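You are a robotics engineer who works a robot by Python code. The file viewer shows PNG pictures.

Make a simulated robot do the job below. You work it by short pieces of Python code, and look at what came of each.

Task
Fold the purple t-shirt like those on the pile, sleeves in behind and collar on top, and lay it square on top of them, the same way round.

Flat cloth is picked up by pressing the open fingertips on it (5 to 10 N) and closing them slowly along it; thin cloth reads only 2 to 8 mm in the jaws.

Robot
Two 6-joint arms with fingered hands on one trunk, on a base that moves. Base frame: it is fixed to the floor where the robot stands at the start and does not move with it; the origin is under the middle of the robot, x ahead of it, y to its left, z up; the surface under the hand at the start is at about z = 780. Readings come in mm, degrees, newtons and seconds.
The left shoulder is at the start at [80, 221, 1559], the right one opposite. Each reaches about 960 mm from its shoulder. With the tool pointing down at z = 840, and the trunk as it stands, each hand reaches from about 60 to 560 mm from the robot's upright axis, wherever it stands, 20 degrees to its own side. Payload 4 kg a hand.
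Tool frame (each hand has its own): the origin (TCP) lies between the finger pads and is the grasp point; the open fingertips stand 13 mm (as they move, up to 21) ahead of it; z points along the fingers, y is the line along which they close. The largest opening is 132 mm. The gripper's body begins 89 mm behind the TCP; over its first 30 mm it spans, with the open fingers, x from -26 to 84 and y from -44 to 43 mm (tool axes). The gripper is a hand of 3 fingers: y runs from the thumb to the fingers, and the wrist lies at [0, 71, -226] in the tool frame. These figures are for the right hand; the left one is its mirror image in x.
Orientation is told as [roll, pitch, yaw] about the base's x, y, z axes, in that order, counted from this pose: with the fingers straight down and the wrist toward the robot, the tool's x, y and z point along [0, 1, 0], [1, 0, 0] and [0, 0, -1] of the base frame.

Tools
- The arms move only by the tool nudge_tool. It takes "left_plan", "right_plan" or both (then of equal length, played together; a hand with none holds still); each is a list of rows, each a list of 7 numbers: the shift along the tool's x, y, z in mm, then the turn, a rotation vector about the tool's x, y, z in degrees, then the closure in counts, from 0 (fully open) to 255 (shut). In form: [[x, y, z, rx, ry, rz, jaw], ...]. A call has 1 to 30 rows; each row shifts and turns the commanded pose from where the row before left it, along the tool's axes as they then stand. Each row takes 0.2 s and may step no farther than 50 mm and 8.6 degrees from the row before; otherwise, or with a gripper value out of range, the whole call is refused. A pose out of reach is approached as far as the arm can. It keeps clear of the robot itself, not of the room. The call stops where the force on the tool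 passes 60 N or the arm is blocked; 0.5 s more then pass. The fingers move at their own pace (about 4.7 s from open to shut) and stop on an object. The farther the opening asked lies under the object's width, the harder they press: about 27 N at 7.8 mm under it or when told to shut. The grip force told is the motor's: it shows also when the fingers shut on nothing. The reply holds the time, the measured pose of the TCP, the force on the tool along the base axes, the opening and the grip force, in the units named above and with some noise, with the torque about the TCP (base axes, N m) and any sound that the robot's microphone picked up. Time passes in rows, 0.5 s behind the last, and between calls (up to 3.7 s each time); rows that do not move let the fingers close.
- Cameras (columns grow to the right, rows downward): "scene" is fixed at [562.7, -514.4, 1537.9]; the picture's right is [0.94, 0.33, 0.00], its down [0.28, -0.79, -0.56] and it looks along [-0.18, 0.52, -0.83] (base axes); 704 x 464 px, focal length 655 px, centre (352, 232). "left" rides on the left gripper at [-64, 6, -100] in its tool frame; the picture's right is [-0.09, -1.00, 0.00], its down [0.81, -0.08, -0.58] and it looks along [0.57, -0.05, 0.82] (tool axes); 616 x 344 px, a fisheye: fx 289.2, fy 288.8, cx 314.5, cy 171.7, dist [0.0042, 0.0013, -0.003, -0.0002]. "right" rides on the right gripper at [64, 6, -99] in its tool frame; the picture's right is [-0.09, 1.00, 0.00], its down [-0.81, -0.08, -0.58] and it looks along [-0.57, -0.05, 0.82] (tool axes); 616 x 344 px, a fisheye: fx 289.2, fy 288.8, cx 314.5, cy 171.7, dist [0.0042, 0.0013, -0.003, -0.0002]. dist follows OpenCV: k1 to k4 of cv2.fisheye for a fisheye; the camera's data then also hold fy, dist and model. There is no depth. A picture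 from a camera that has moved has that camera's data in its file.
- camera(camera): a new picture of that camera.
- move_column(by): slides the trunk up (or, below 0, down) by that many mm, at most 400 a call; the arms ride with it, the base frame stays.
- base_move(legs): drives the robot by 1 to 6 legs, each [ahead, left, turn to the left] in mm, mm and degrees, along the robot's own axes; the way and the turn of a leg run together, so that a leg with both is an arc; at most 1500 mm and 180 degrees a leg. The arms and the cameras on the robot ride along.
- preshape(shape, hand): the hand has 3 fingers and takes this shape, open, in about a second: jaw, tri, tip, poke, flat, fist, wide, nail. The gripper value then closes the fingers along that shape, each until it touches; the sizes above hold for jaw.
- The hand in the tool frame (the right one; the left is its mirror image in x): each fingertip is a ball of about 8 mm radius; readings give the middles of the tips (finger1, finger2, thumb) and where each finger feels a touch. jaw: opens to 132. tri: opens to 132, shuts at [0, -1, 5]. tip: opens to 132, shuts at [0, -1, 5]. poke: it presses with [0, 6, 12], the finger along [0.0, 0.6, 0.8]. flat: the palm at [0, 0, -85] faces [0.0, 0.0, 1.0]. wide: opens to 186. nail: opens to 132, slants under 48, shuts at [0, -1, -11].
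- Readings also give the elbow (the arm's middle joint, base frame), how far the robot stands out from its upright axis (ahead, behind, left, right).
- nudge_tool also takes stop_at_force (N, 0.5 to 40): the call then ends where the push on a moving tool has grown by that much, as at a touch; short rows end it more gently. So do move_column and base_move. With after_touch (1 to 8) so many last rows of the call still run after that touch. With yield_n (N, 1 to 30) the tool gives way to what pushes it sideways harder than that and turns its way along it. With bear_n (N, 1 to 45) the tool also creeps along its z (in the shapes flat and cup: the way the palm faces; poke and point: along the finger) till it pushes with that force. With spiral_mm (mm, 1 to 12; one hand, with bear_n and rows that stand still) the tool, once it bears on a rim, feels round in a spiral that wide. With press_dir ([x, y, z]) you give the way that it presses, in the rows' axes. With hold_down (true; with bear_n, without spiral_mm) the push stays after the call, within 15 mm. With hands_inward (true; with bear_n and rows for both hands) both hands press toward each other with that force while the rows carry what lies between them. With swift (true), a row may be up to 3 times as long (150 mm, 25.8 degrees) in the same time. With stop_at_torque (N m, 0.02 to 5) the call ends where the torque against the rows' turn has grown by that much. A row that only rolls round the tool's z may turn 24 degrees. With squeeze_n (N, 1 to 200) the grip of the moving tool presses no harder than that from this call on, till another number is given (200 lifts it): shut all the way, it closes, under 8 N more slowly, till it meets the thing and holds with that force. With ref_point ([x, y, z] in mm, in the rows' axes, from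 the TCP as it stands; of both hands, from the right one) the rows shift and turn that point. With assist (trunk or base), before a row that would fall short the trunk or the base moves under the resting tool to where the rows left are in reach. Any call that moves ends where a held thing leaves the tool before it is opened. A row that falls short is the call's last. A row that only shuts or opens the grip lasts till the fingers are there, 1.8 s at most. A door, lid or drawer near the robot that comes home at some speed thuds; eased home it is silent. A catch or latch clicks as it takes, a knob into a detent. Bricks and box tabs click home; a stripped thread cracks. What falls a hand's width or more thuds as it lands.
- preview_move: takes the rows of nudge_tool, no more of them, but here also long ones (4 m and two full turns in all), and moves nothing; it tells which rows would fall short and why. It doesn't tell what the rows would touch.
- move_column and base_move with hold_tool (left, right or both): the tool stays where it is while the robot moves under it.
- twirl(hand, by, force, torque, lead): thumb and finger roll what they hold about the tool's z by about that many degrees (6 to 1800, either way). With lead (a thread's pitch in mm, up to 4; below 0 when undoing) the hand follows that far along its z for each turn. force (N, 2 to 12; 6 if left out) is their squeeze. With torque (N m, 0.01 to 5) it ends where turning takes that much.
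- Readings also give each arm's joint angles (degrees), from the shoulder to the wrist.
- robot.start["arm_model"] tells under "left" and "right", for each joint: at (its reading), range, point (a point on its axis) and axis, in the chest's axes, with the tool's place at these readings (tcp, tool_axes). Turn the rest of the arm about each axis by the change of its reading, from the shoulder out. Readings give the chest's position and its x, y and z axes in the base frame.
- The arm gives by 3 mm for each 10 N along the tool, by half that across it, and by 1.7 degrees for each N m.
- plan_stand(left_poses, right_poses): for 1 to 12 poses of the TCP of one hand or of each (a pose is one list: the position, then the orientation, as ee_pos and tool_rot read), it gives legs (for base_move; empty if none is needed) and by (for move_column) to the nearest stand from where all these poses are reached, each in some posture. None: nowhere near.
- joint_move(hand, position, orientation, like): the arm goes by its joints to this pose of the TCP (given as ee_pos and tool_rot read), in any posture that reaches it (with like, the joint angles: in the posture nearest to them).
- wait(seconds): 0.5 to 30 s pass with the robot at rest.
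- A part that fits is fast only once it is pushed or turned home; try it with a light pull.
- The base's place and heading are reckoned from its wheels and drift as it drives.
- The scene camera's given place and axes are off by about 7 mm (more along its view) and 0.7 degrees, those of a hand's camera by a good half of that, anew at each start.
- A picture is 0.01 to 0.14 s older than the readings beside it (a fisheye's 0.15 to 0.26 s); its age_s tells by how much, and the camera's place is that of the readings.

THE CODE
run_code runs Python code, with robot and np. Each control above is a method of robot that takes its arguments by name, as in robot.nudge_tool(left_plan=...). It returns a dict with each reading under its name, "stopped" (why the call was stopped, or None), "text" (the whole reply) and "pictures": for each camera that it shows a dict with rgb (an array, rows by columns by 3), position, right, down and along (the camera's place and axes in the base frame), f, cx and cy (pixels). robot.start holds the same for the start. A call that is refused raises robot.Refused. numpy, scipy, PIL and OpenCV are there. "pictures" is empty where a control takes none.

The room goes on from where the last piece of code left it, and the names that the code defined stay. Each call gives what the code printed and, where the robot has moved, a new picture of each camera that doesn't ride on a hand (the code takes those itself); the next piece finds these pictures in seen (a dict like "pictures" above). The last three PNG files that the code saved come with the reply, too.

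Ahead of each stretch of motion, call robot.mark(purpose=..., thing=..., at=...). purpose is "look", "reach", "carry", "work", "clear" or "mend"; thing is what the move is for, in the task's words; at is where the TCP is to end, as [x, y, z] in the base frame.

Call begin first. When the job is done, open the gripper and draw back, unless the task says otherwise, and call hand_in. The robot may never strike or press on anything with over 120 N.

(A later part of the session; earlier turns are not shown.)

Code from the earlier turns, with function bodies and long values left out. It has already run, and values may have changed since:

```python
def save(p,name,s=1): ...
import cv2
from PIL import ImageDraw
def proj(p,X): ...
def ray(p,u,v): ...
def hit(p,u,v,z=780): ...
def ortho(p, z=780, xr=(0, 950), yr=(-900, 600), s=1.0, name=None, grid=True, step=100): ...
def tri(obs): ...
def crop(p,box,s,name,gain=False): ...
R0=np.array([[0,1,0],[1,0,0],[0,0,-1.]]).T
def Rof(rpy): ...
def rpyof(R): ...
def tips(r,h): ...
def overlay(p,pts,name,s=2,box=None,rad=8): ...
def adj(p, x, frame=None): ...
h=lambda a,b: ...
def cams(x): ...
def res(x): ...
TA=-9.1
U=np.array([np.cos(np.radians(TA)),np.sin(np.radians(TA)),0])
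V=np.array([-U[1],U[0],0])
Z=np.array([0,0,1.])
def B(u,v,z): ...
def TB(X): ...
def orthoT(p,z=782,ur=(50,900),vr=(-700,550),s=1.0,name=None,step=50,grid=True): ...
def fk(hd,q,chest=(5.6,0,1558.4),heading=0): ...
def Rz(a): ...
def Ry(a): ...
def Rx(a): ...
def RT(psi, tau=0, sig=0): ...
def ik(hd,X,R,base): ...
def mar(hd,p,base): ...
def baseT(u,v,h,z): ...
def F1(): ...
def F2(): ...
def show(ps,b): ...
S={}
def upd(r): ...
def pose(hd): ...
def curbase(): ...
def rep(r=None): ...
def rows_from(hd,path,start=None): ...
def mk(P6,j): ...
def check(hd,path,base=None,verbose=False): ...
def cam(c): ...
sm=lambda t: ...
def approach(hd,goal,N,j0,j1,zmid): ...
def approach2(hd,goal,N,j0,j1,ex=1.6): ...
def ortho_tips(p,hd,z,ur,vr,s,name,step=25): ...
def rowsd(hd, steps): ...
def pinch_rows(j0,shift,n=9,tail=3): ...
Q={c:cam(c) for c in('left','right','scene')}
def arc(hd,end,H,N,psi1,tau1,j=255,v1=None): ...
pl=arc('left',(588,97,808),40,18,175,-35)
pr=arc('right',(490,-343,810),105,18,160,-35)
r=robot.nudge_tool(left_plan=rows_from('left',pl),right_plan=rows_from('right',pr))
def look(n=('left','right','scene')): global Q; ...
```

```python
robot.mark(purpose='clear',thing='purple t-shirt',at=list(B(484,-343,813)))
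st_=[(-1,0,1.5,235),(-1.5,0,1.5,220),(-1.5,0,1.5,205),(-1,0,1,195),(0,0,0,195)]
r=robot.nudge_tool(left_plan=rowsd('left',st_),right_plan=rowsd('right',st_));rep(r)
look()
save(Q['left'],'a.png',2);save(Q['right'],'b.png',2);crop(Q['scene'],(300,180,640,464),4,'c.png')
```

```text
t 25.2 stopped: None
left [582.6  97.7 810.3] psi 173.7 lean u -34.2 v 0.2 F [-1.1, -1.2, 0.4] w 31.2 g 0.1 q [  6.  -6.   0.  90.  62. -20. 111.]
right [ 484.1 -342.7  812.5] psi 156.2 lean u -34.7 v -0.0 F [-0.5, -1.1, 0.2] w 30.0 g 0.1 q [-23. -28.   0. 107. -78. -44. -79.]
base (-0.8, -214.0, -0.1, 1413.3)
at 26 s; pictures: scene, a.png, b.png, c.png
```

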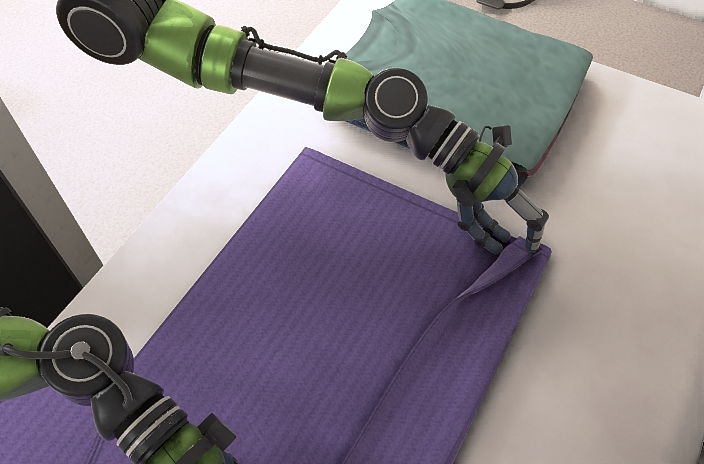

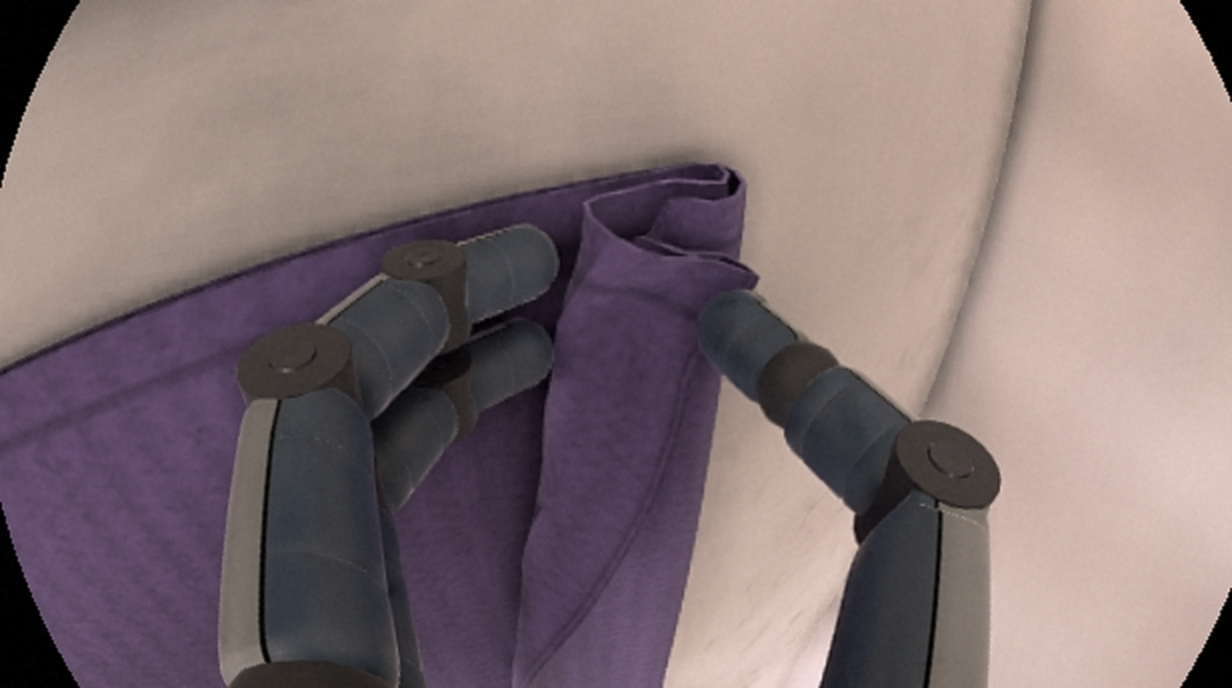

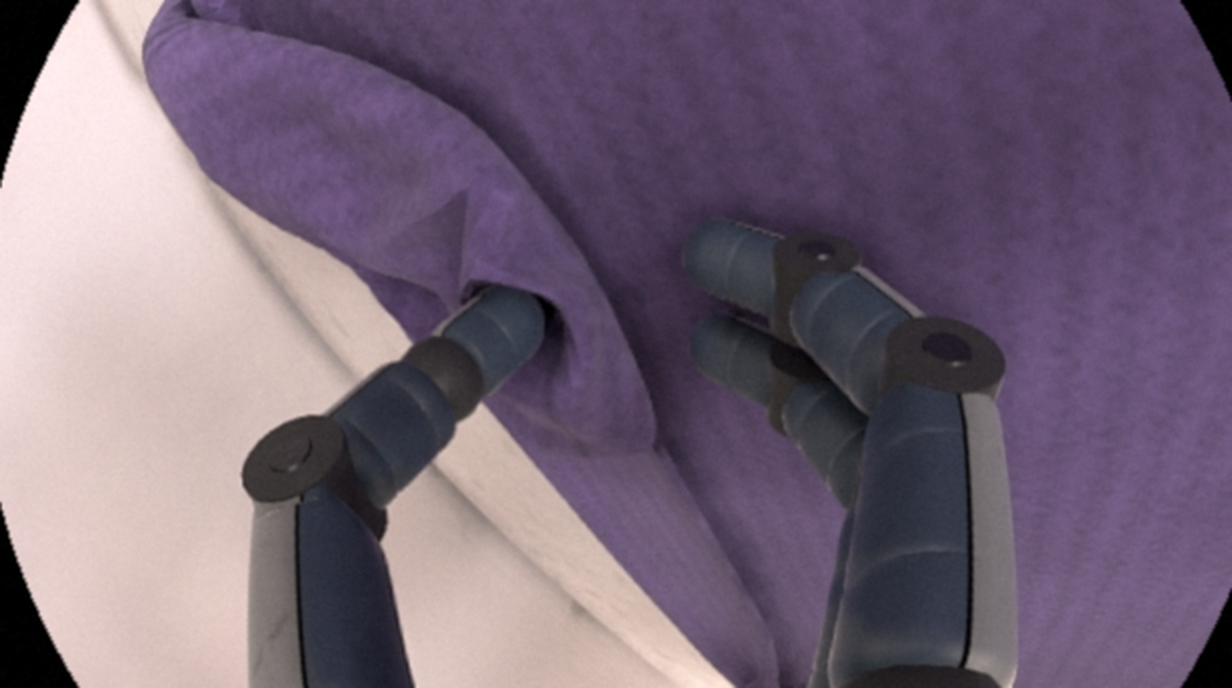

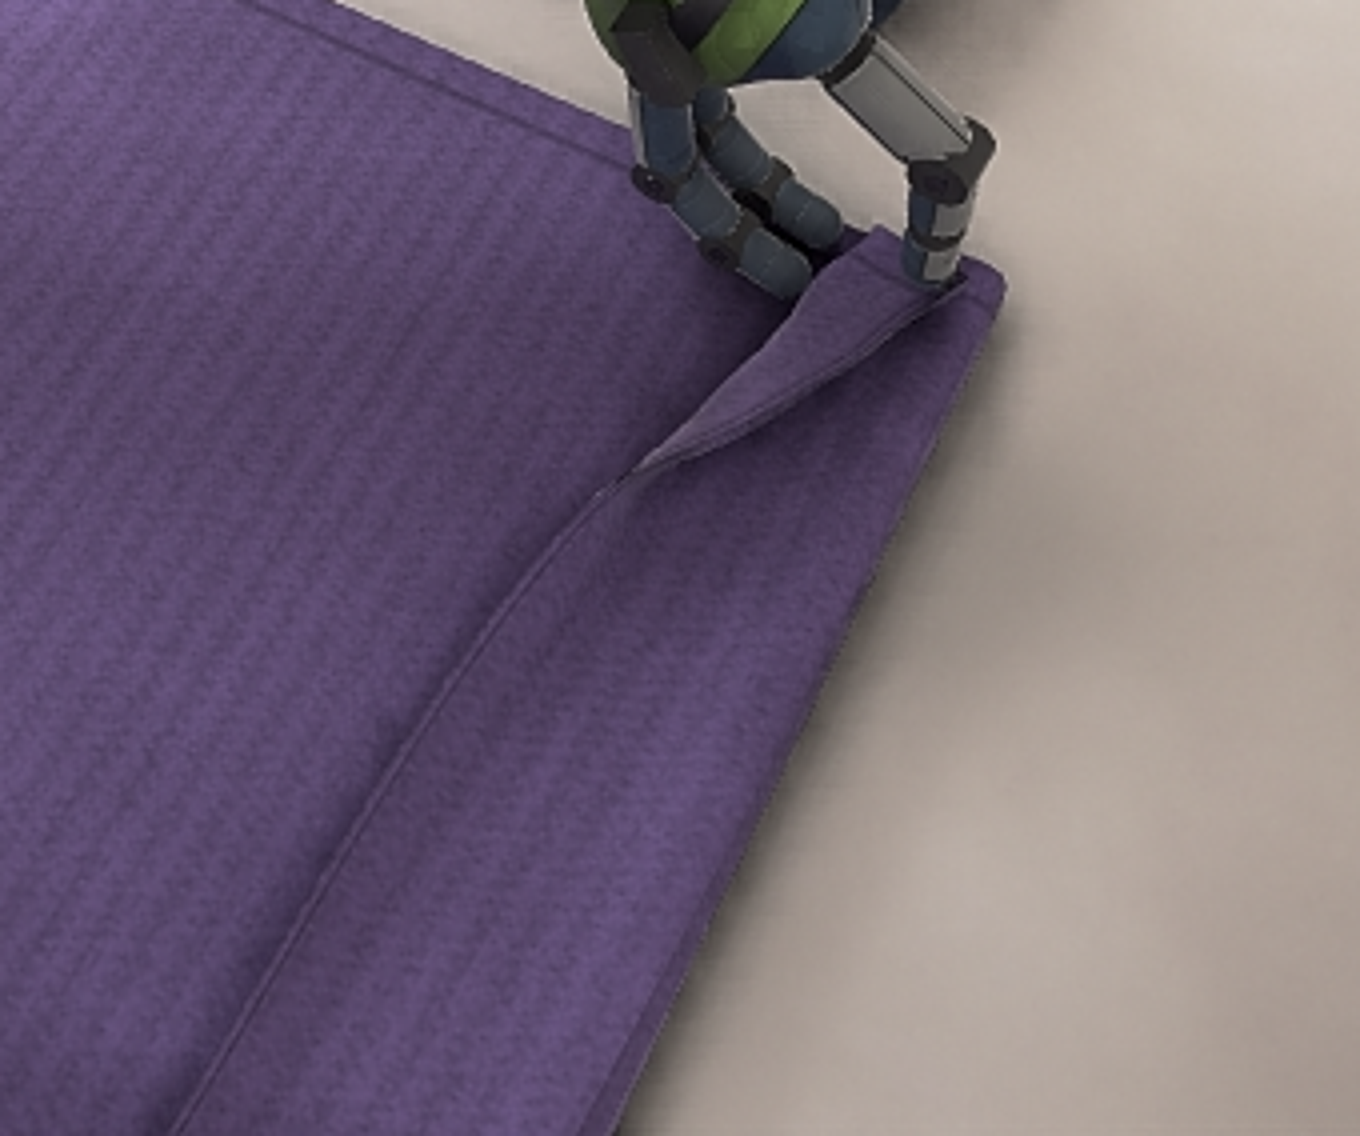

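```python
def cur6(hd):
    X,R=pose(hd);Rt=Rz(-TA)@R;up=-Rt[:,2]
    tau=np.degrees(np.arctan2(up[0],up[2]));sig=np.degrees(np.arcsin(up[1]))
    M=(Ry(tau)@Rx(-sig)).T@Rt@R0.T
    return np.array([*TB(X),np.degrees(np.arctan2(M[1,0],M[0,0]))%360,tau,sig])
from scipy.interpolate import PchipInterpolator
def spline(hd,keys,j0,start=None):
    # keys: (row, u,v,z,psi,tau,sig,jaw)
    s=cur6(hd) if start is None else np.array(start,float)
    K=np.array([[0,*s,j0]]+[list(k) for k in keys],float)
    if abs(K[0,4]-K[1,4])>180: K[0,4]+=360*np.sign(K[1,4]-K[0,4])
    f=PchipInterpolator(K[:,0],K[:,1:],axis=0)
    return [mk(tuple(f(i)[:6]),float(np.clip(f(i)[6],0,255))) for i in range(1,int(K[-1,0])+1)]
def go(pl=None,pr=None,pre=False,**kw):
    a={}
    if pl: a['left_plan']=rows_from('left',pl)
    if pr: a['right_plan']=rows_from('right',pr)
    if pre:
        if pl: check('left',pl)
        if pr: check('right',pr)
        t=robot.preview_move(**a)['text'];print(t.split('\n')[0] if 'every row' in t else t);return 'every row' in t
    r=robot.nudge_tool(**a,**kw);rep(r);return r
pl=spline('left',[(4,535,97,818,173,-30,0,195),(10,440,97,885,168,-8,0,185)],195)
pr=spline('right',[(5,415,-345,820,156,-26,0,195),(10,360,-350,885,156,-8,0,185)],195)
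if go(pl,pr,pre=True):
    robot.mark(purpose='clear',thing='purple t-shirt',at=list(B(360,-350,885)))
    go(pl,pr);look()
    save(Q['left'],'a.png',2);save(Q['right'],'b.png',2);orthoT(Q['left'],788,(150,800),(-700,200),1.5,'c.png')
```

```text
left margins [56, 54, 51, 48, 45, 42, 37, 33, 29, 26] max step 24.0 mm 5.1 deg
right margins [36, 35, 33, 32, 31, 28, 25, 21, 17, 12] max step 20.9 mm 4.4 deg
every row is in reach
t 28.3 stopped: None
left [438.9  96.1 884.9] psi 168.0 lean u -8.4 v 0.1 F [0.3, -1.0, 0.1] w 35.7 g 0.0 q [ 10. -16.   0. 121.  24. -64. 146.]
right [ 359.3 -349.4  886. ] psi 155.7 lean u -8.0 v 0.2 F [0.1, -0.1, 0.4] w 35.0 g 0.1 q [ -30.  -36.    0.  135.  -42.  -75. -113.]
base (-0.8, -214.0, -0.1, 1413.3)
at 28 s; pictures: scene, a.png, b.png, c.png
```

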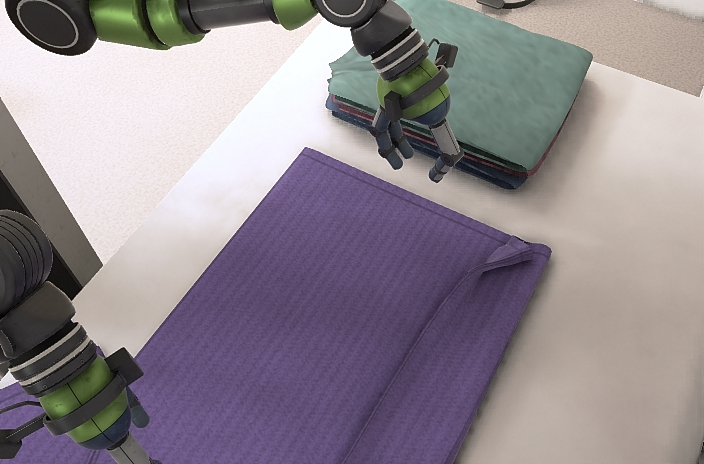

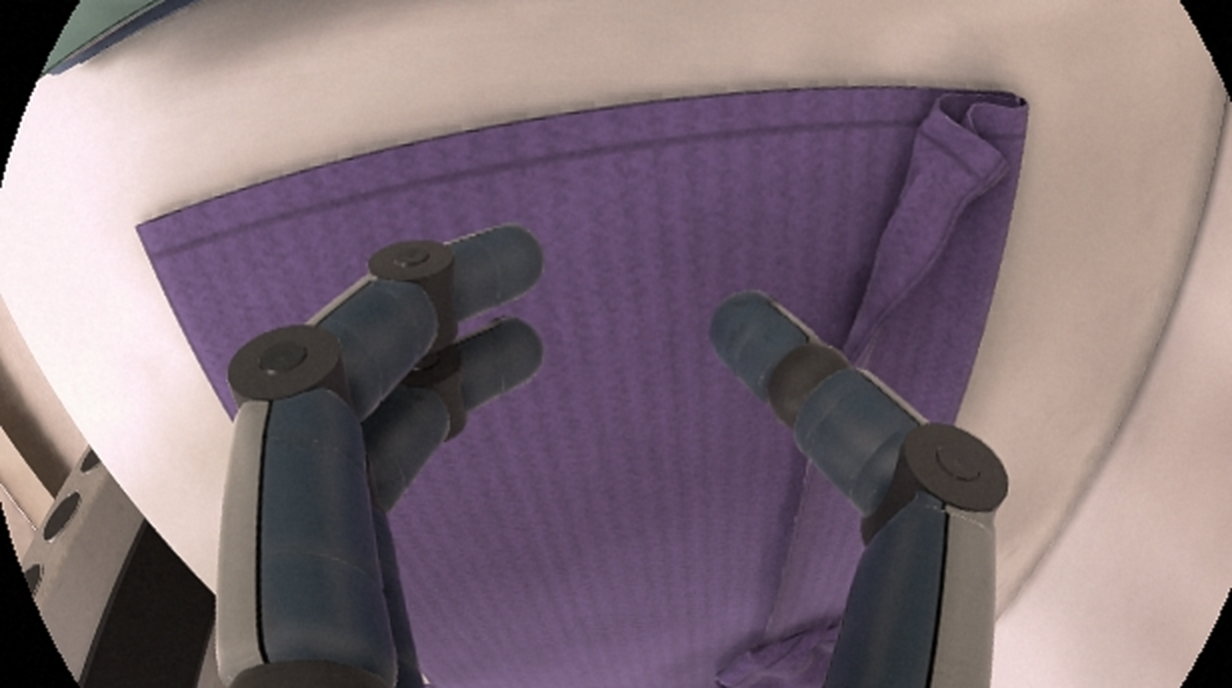

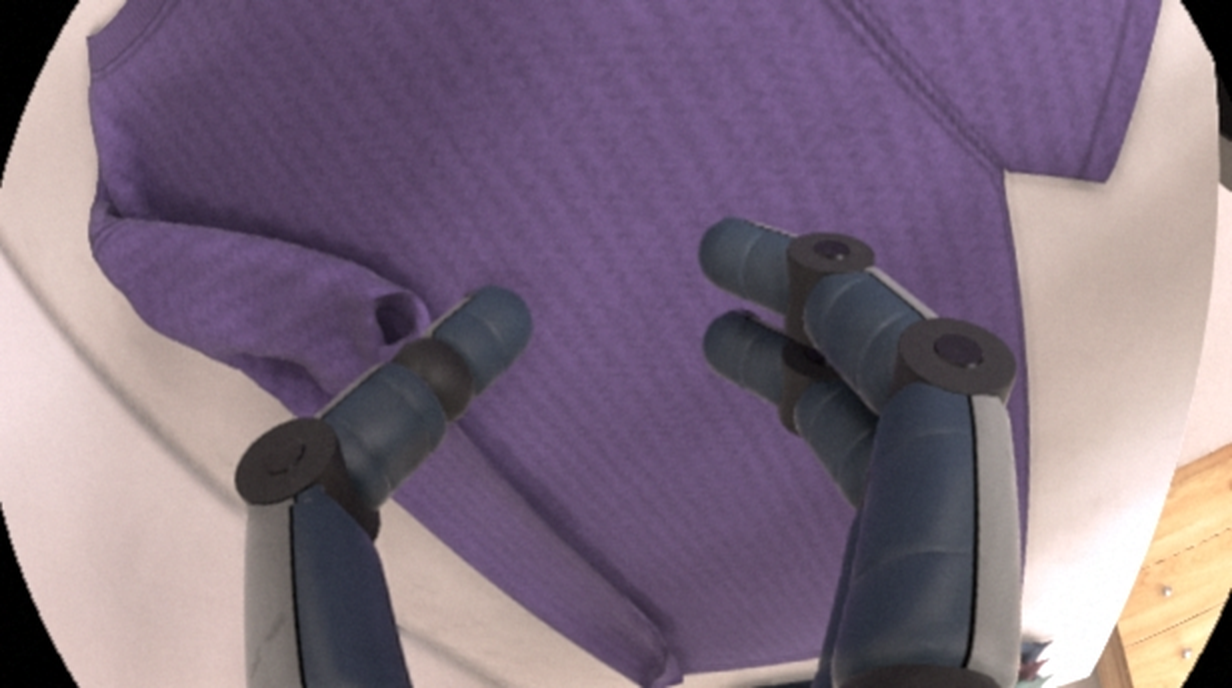

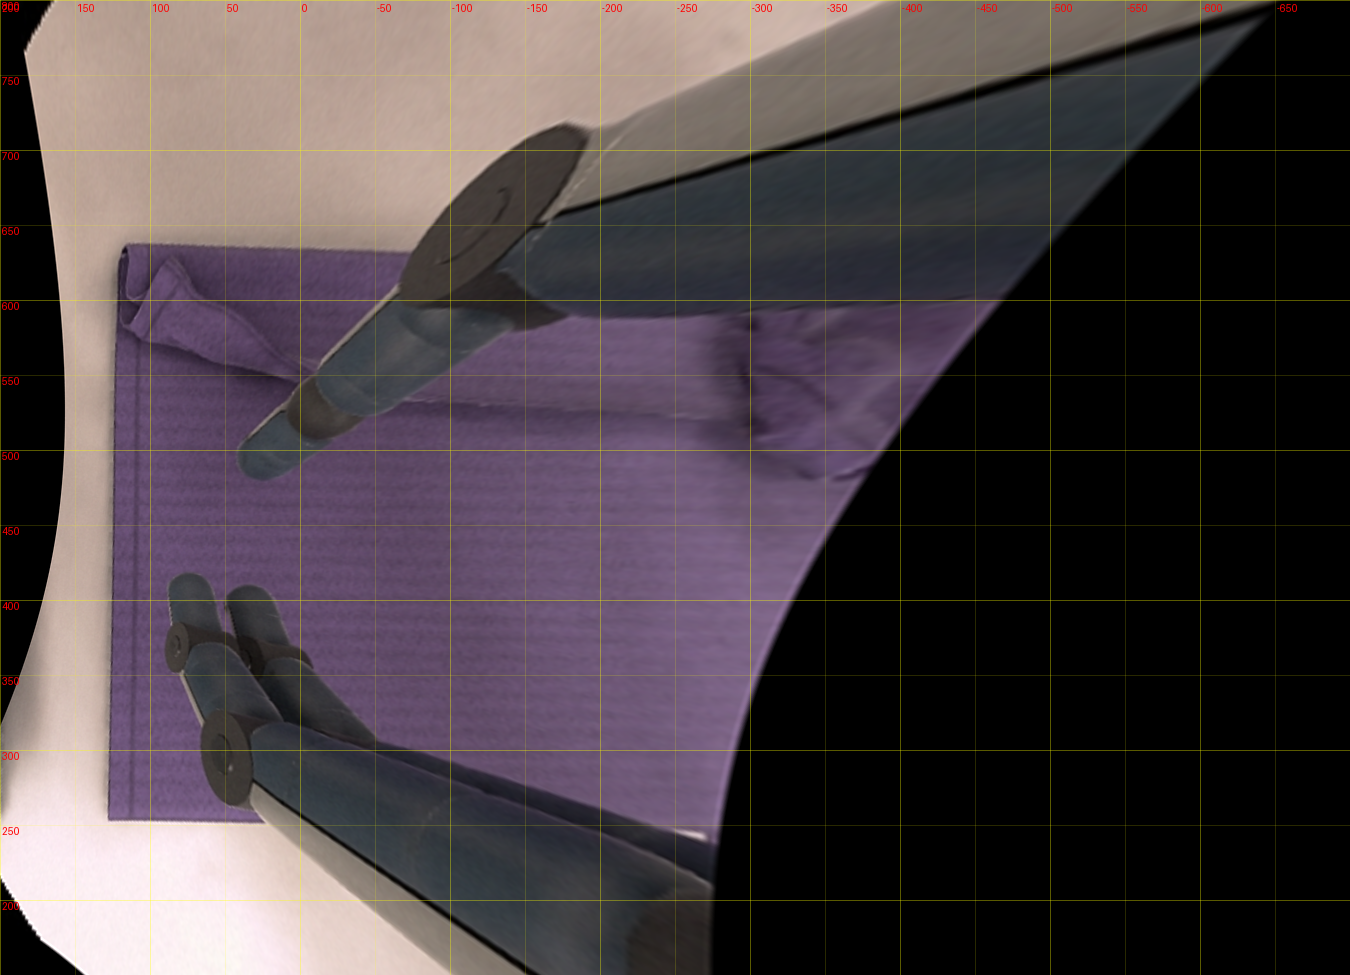

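```python
orthoT(Q['right'],790,(100,780),(-650,-100),1.8,'a.png',50)
crop(Q['right'],(20,0,300,260),5,'b.png')
crop(Q['scene'],(420,210,570,330),8,'c.png')
```

```text
at 28 s; pictures: a.png, b.png, c.png
```

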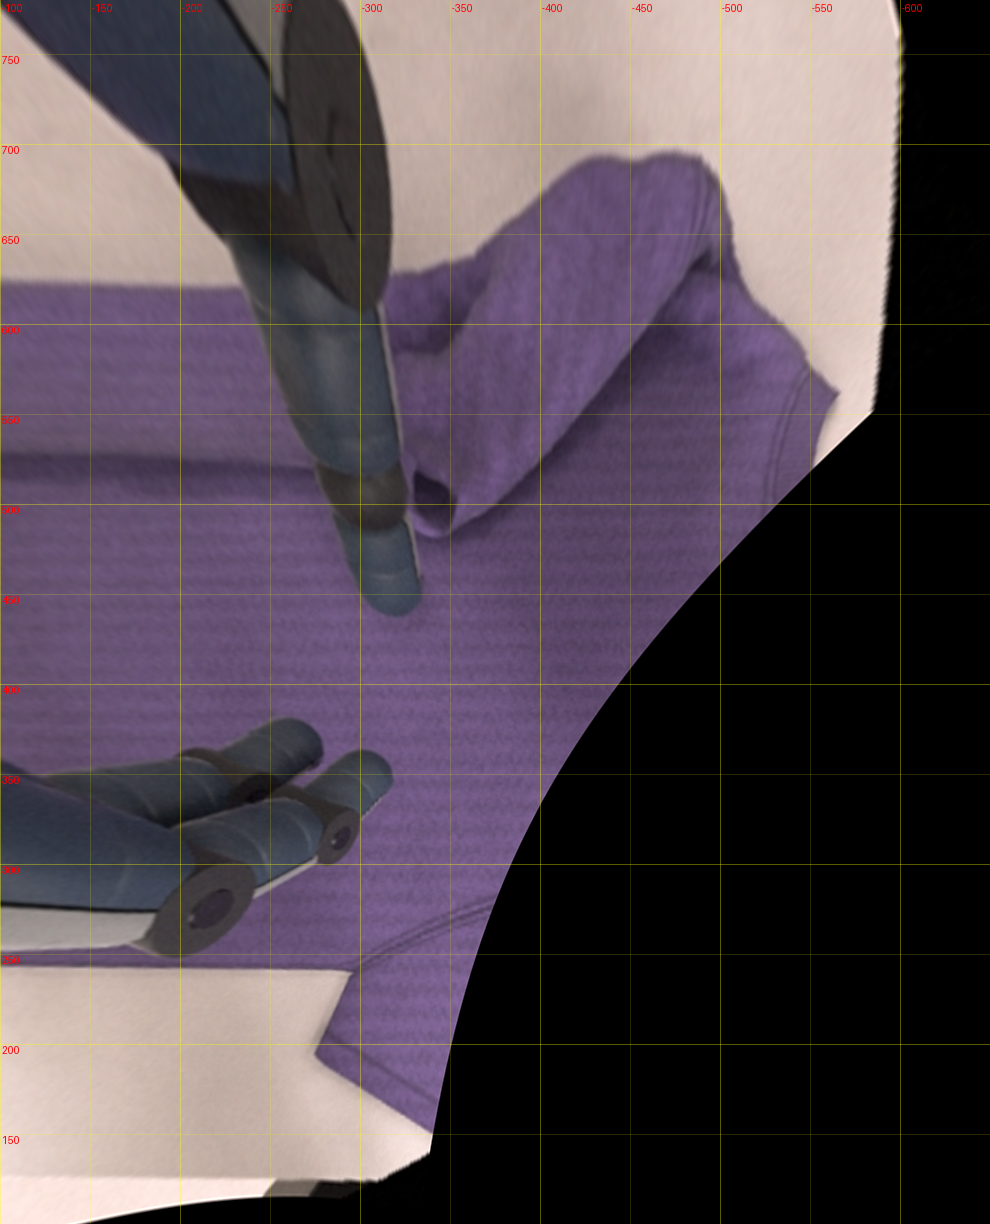

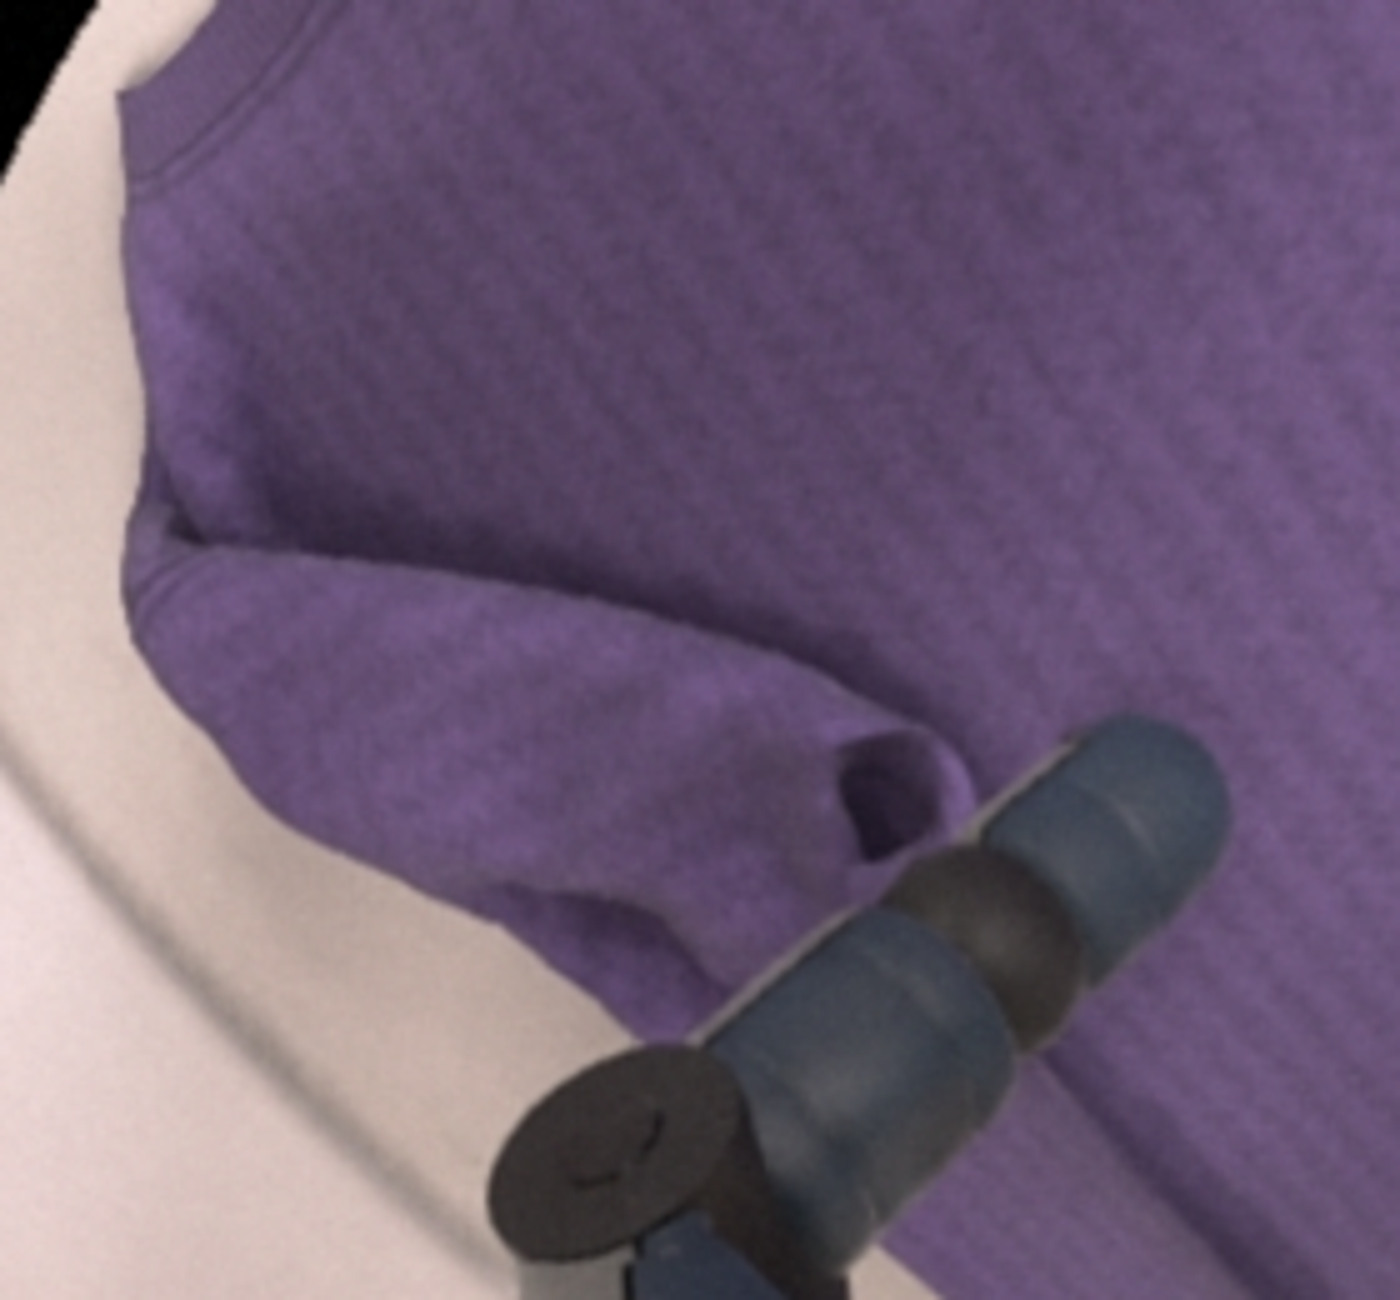

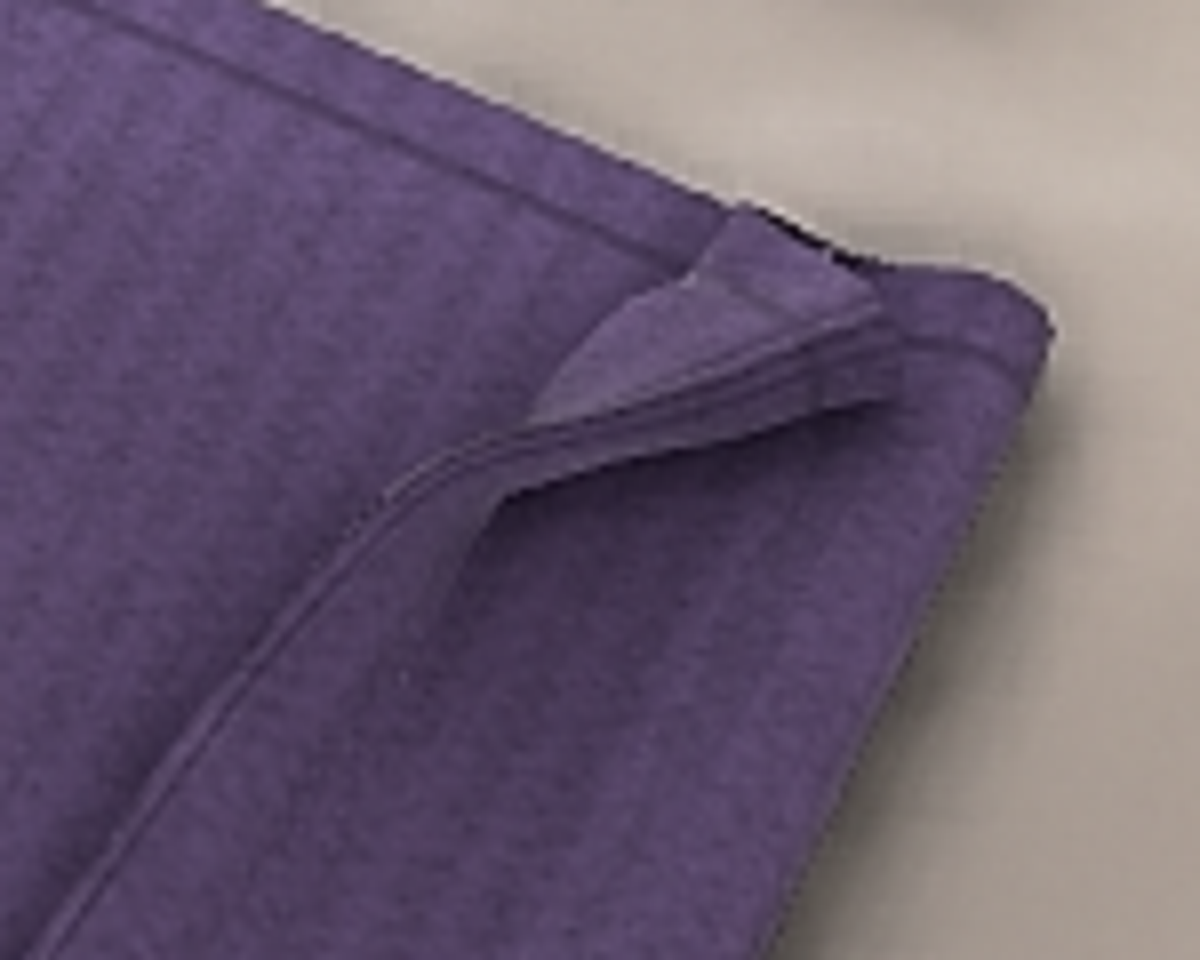

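```python
Q1=dict(Q)
print('curl corner',tri([(Q['scene'],420+880/8-.5,210+305/8-.5),(Q['left'],*h(1003,160))]))
print('curl apex',tri([(Q['scene'],420+745/8-.5,210+205/8-.5),(Q['left'],*h(938,98))]))
pl=spline('left',[(9,600,72,865,168,10,0,170)],185)
pr=spline('right',[(9,555,-405,905,160,0,0,185)],185)
if go(pl,pr,pre=True):
    robot.mark(purpose='mend',thing='far sleeve and hem corner of the purple t-shirt',at=list(B(555,-405,905)))
    go(pl,pr);look()
    save(Q['left'],'a.png',2);save(Q['right'],'b.png',2);orthoT(Q['right'],795,(400,780),(-560,-150),3,'c.png',25)
```

```text
curl corner (array([612.6,   1.2, 809.9]), array([1., 1.]))
curl apex (array([590.2,  26.2, 793.3]), array([0.6, 0.6]))
left margins [23, 21, 19, 17, 15, 14, 13, 12, 12] max step 18.2 mm 2.0 deg
right margins [13, 14, 16, 17, 20, 22, 22, 19, 17] max step 22.7 mm 1.0 deg
every row is in reach
t 31.4 stopped: None
left [601.6  72.  863.4] psi 167.9 lean u 10.2 v -0.2 F [-0.1, 0.0, 0.0] w 42.9 g 0.1 q [ -1.  19.   0.  83.  12. -73. 161.]
right [ 556.4 -404.6  903.2] psi 160.2 lean u 0.1 v -0.1 F [0.8, 0.0, 0.1] w 35.3 g 0.1 q [   3.   -4.    0.  116.  -16.  -76. -156.]
base (-0.8, -214.0, -0.1, 1413.3)
at 31 s; pictures: scene, a.png, b.png, c.png
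```

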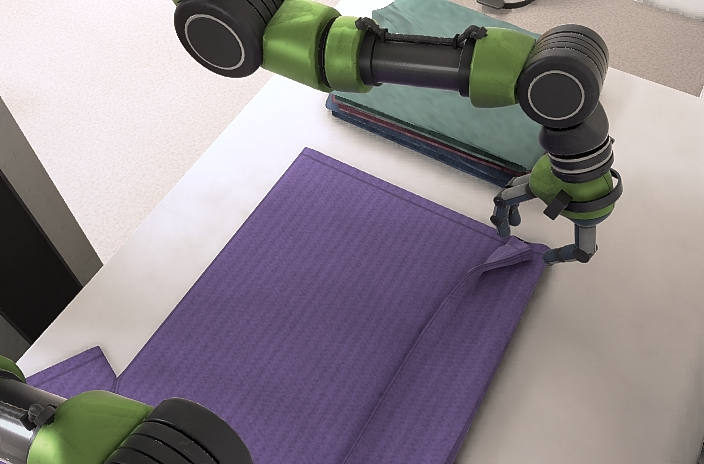

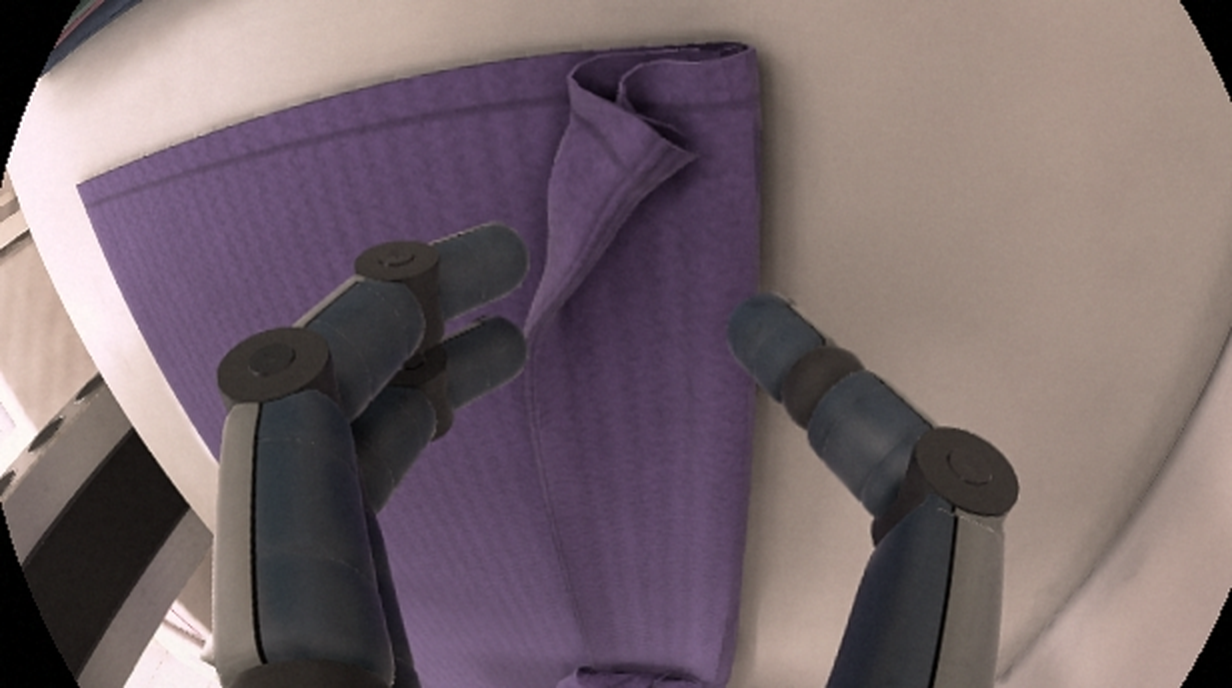

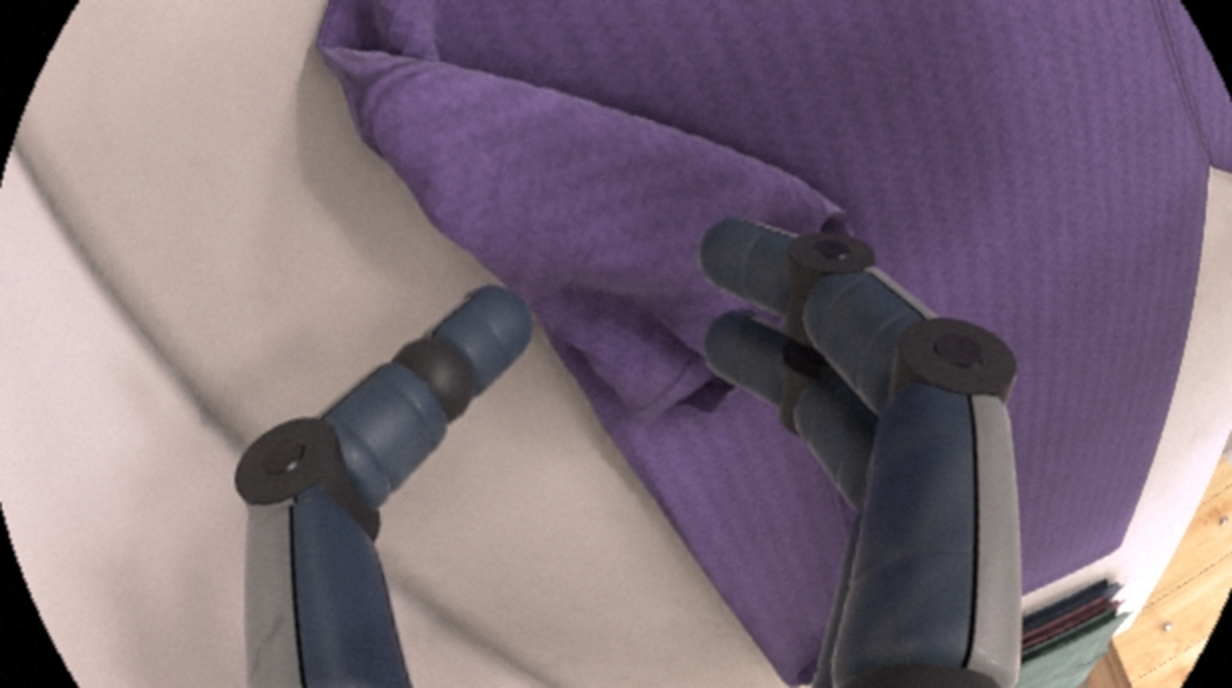

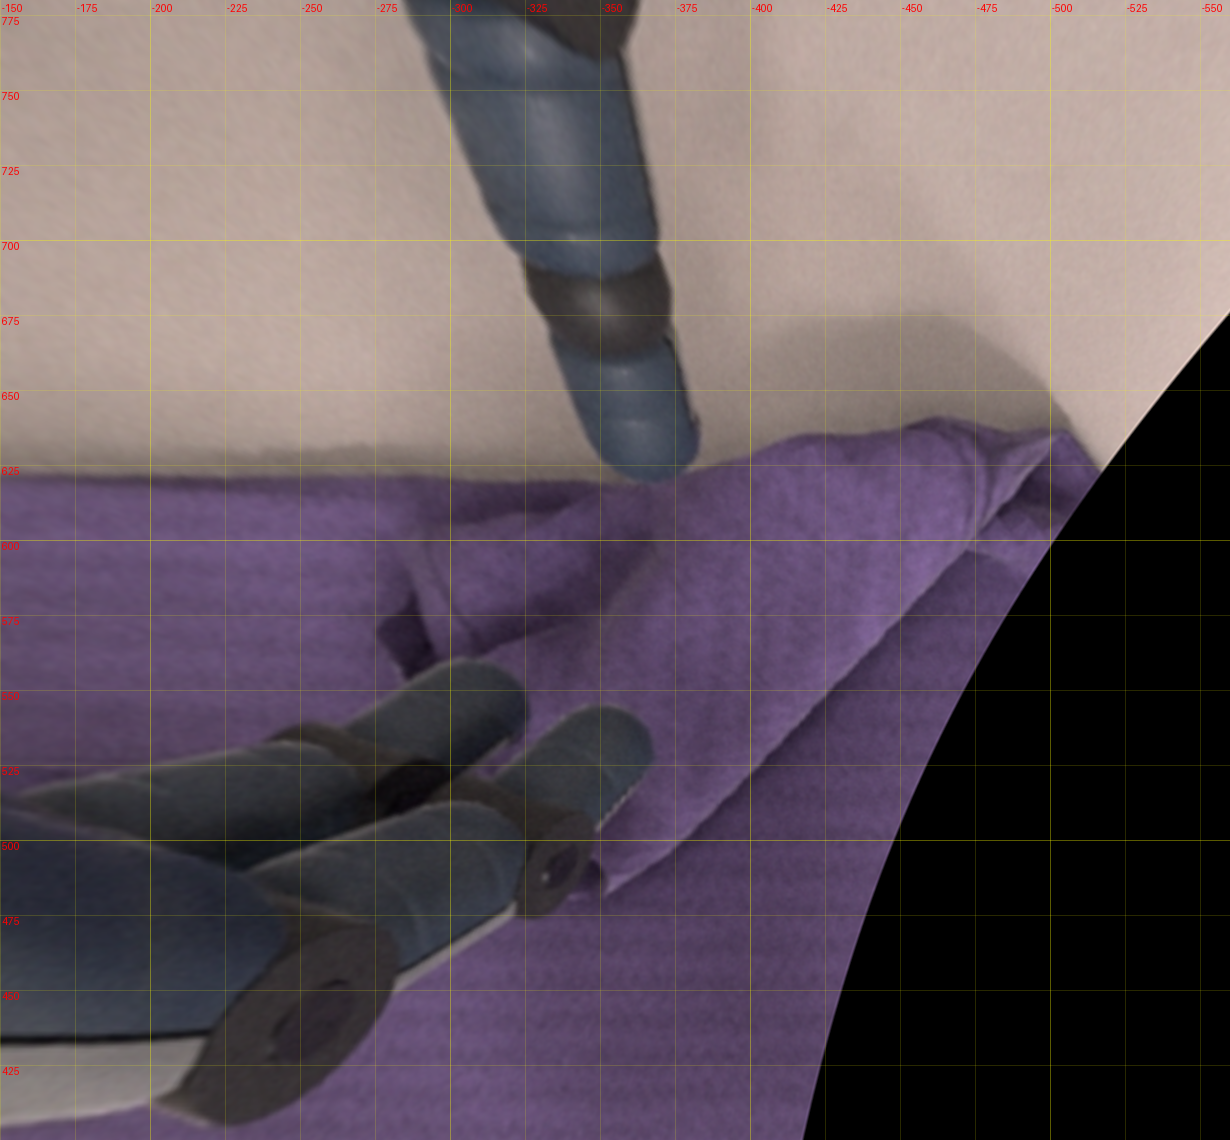

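```python
def sweep(ps,ur,vr,zs,s=1.0,win=21):
    sc=[]
    for z in zs:
        G=[]
        for p in ps:
            g=np.asarray(orthoT(p,z,ur,vr,s,None,grid=False)).astype(np.float32).mean(2)
            g=cv2.GaussianBlur(g,(0,0),1.0*s);G.append(g-cv2.GaussianBlur(g,(0,0),6*s))
        k=(win,win);a,b=G
        sc.append(cv2.blur(a*b,k)/np.sqrt(cv2.blur(a*a,k)*cv2.blur(b*b,k)+1e-3))
    sc=np.array(sc);return np.array(zs)[sc.argmax(0)],sc.max(0)
ur,vr=(450,680),(-520,-240)
H,cf=sweep([Q1['right'],Q['right']],ur,vr,np.arange(776,840,1.5),1,23)
I=orthoT(Q['right'],800,ur,vr,4,None,25);D=ImageDraw.Draw(I)
for i in range(8,H.shape[0],14):
    for j in range(8,H.shape[1],14):
        if cf[i,j]>.55: D.text((j*4-8,i*4-5),'%d'%H[i,j],fill=(255,255,255) if cf[i,j]>.7 else (0,255,255))
I.save('a.png')
crop(Q['right'],(250,110,400,240),8,'b.png',(30,150))
crop(Q['left'],(260,300,400,344),10,'c.png',(30,150))
print('curl corner',tri([(Q1['scene'],420+880/8-.5,210+305/8-.5),(Q1['left'],*h(1003,160)),(Q['left'],*h(692,156))])[0]@np.array([U,V,Z]).T)
```

```text
curl corner [607.91135612  96.35887659 809.1       ]
at 31 s; pictures: a.png, b.png, c.png
```

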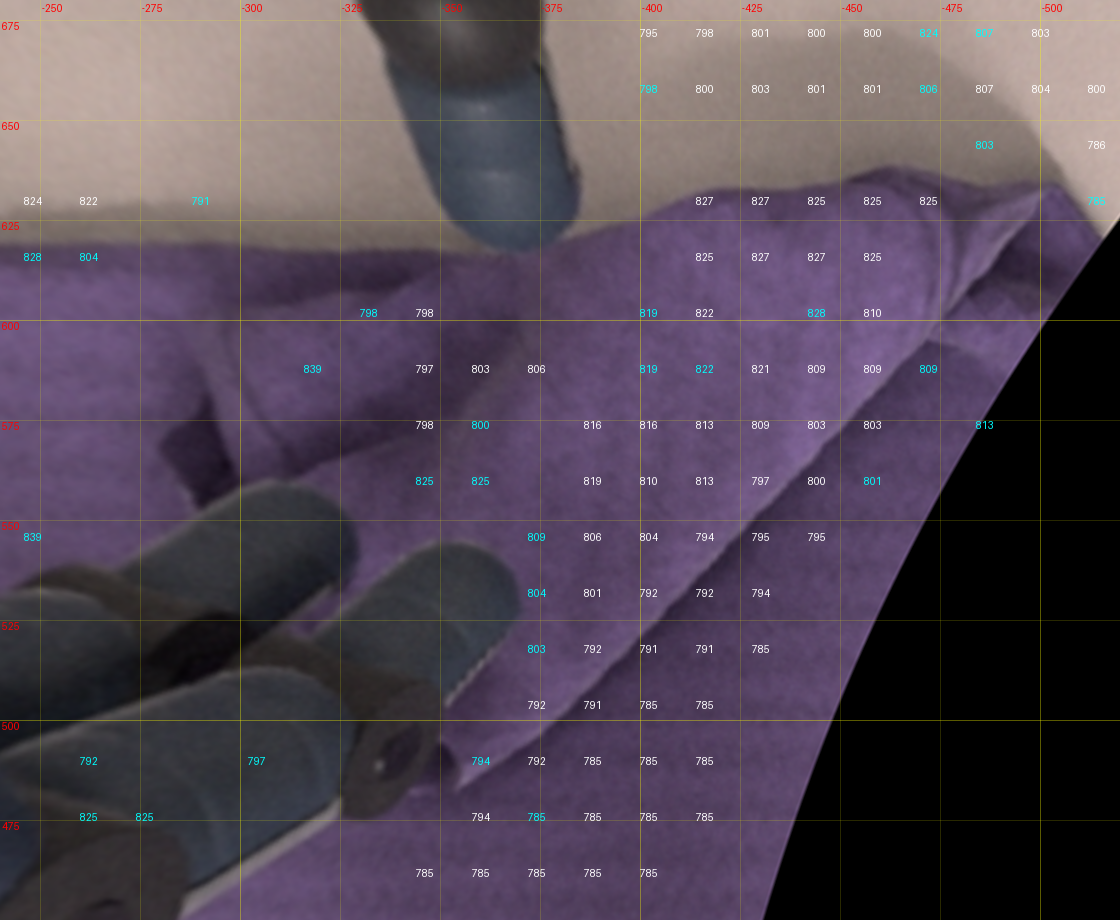

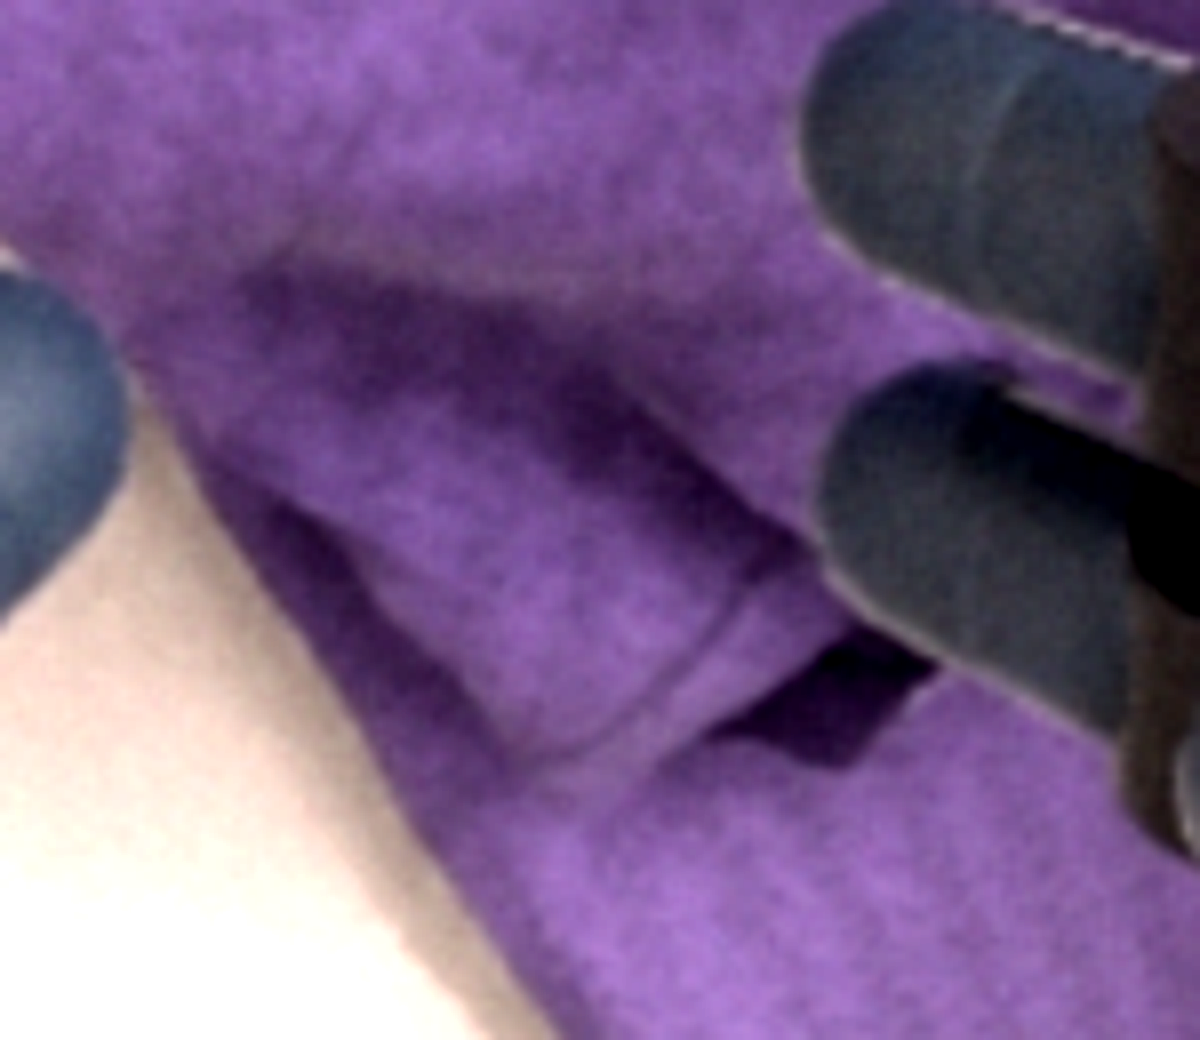

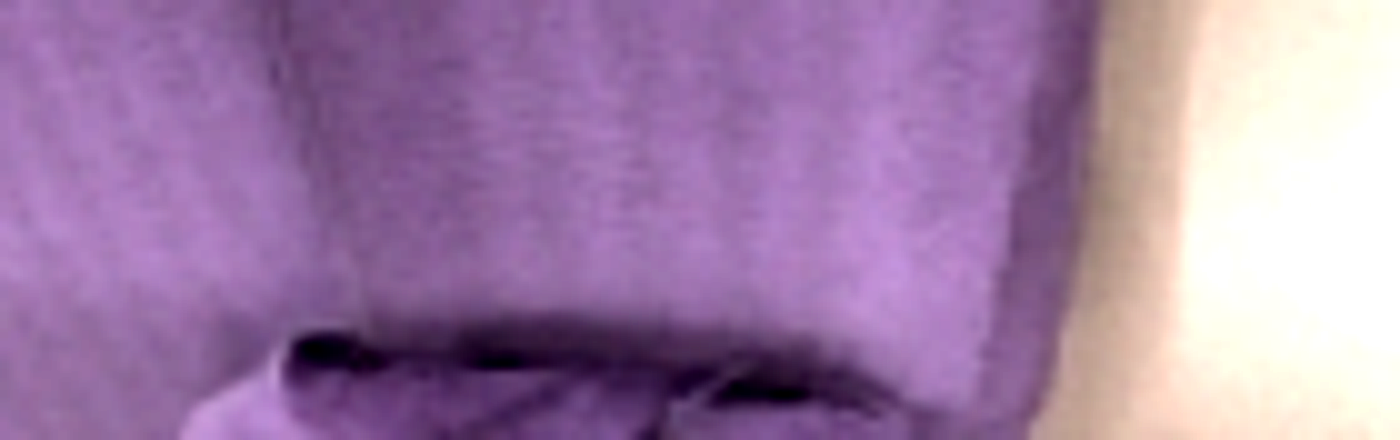

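```python
def tcp_for(tip_T,off,psi,tau,sig=0):
    return TB(B(*tip_T)-RT(psi,tau,sig)@np.array(off))
th0=tcp_for((626,86,803),(0,-30.5,4),166,20)
pl=spline('left',[(9,*th0,166,20,0,170)],170)
pr=spline('right',[(5,588,-318,850,170,0,0,192),(9,590,-310,806,172,0,0,192)],185)
if go(pl,pr,pre=True):
    robot.mark(purpose='mend',thing='far sleeve and hem corner of the purple t-shirt',at=list(B(590,-310,806)))
    go(pl,pr);look()
    print([TB(x).round(0) for x in tips(S,'left')],[TB(x).round(0) for x in tips(S,'right')])
    save(Q['left'],'a.png',2);save(Q['right'],'b.png',2);crop(Q['scene'],(440,170,620,330),6,'c.png')
```

```text
left margins [12, 12, 13, 13, 14, 14, 15, 15, 16] max step 5.7 mm 1.1 deg
right margins [18, 19, 20, 20, 20, 21, 21, 21, 22] max step 28.6 mm 2.7 deg
every row is in reach
t 34.1 stopped: None
left [599.6  94.  817.2] psi 165.1 lean u 20.2 v 0.2 F [0.2, 0.0, 0.8] w 42.9 g 0.0 q [  1.  26.   0.  64.  13. -73. 156.]
right [ 589.9 -310.3  806. ] psi 171.8 lean u 0.0 v 0.1 F [0.0, 0.0, 1.0] w 31.9 g 0.0 q [  -8.    1.    0.   94.  -19.  -59. -150.]
base (-0.8, -214.0, -0.1, 1413.3)
[array([573., 113., 821.]), array([568.,  90., 824.]), array([626.,  86., 803.])] [array([ 565., -319.,  802.]), array([ 568., -295.,  800.]), array([ 616., -314.,  802.])]
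at 34 s; pictures: scene, a.png, b.png, c.png
```

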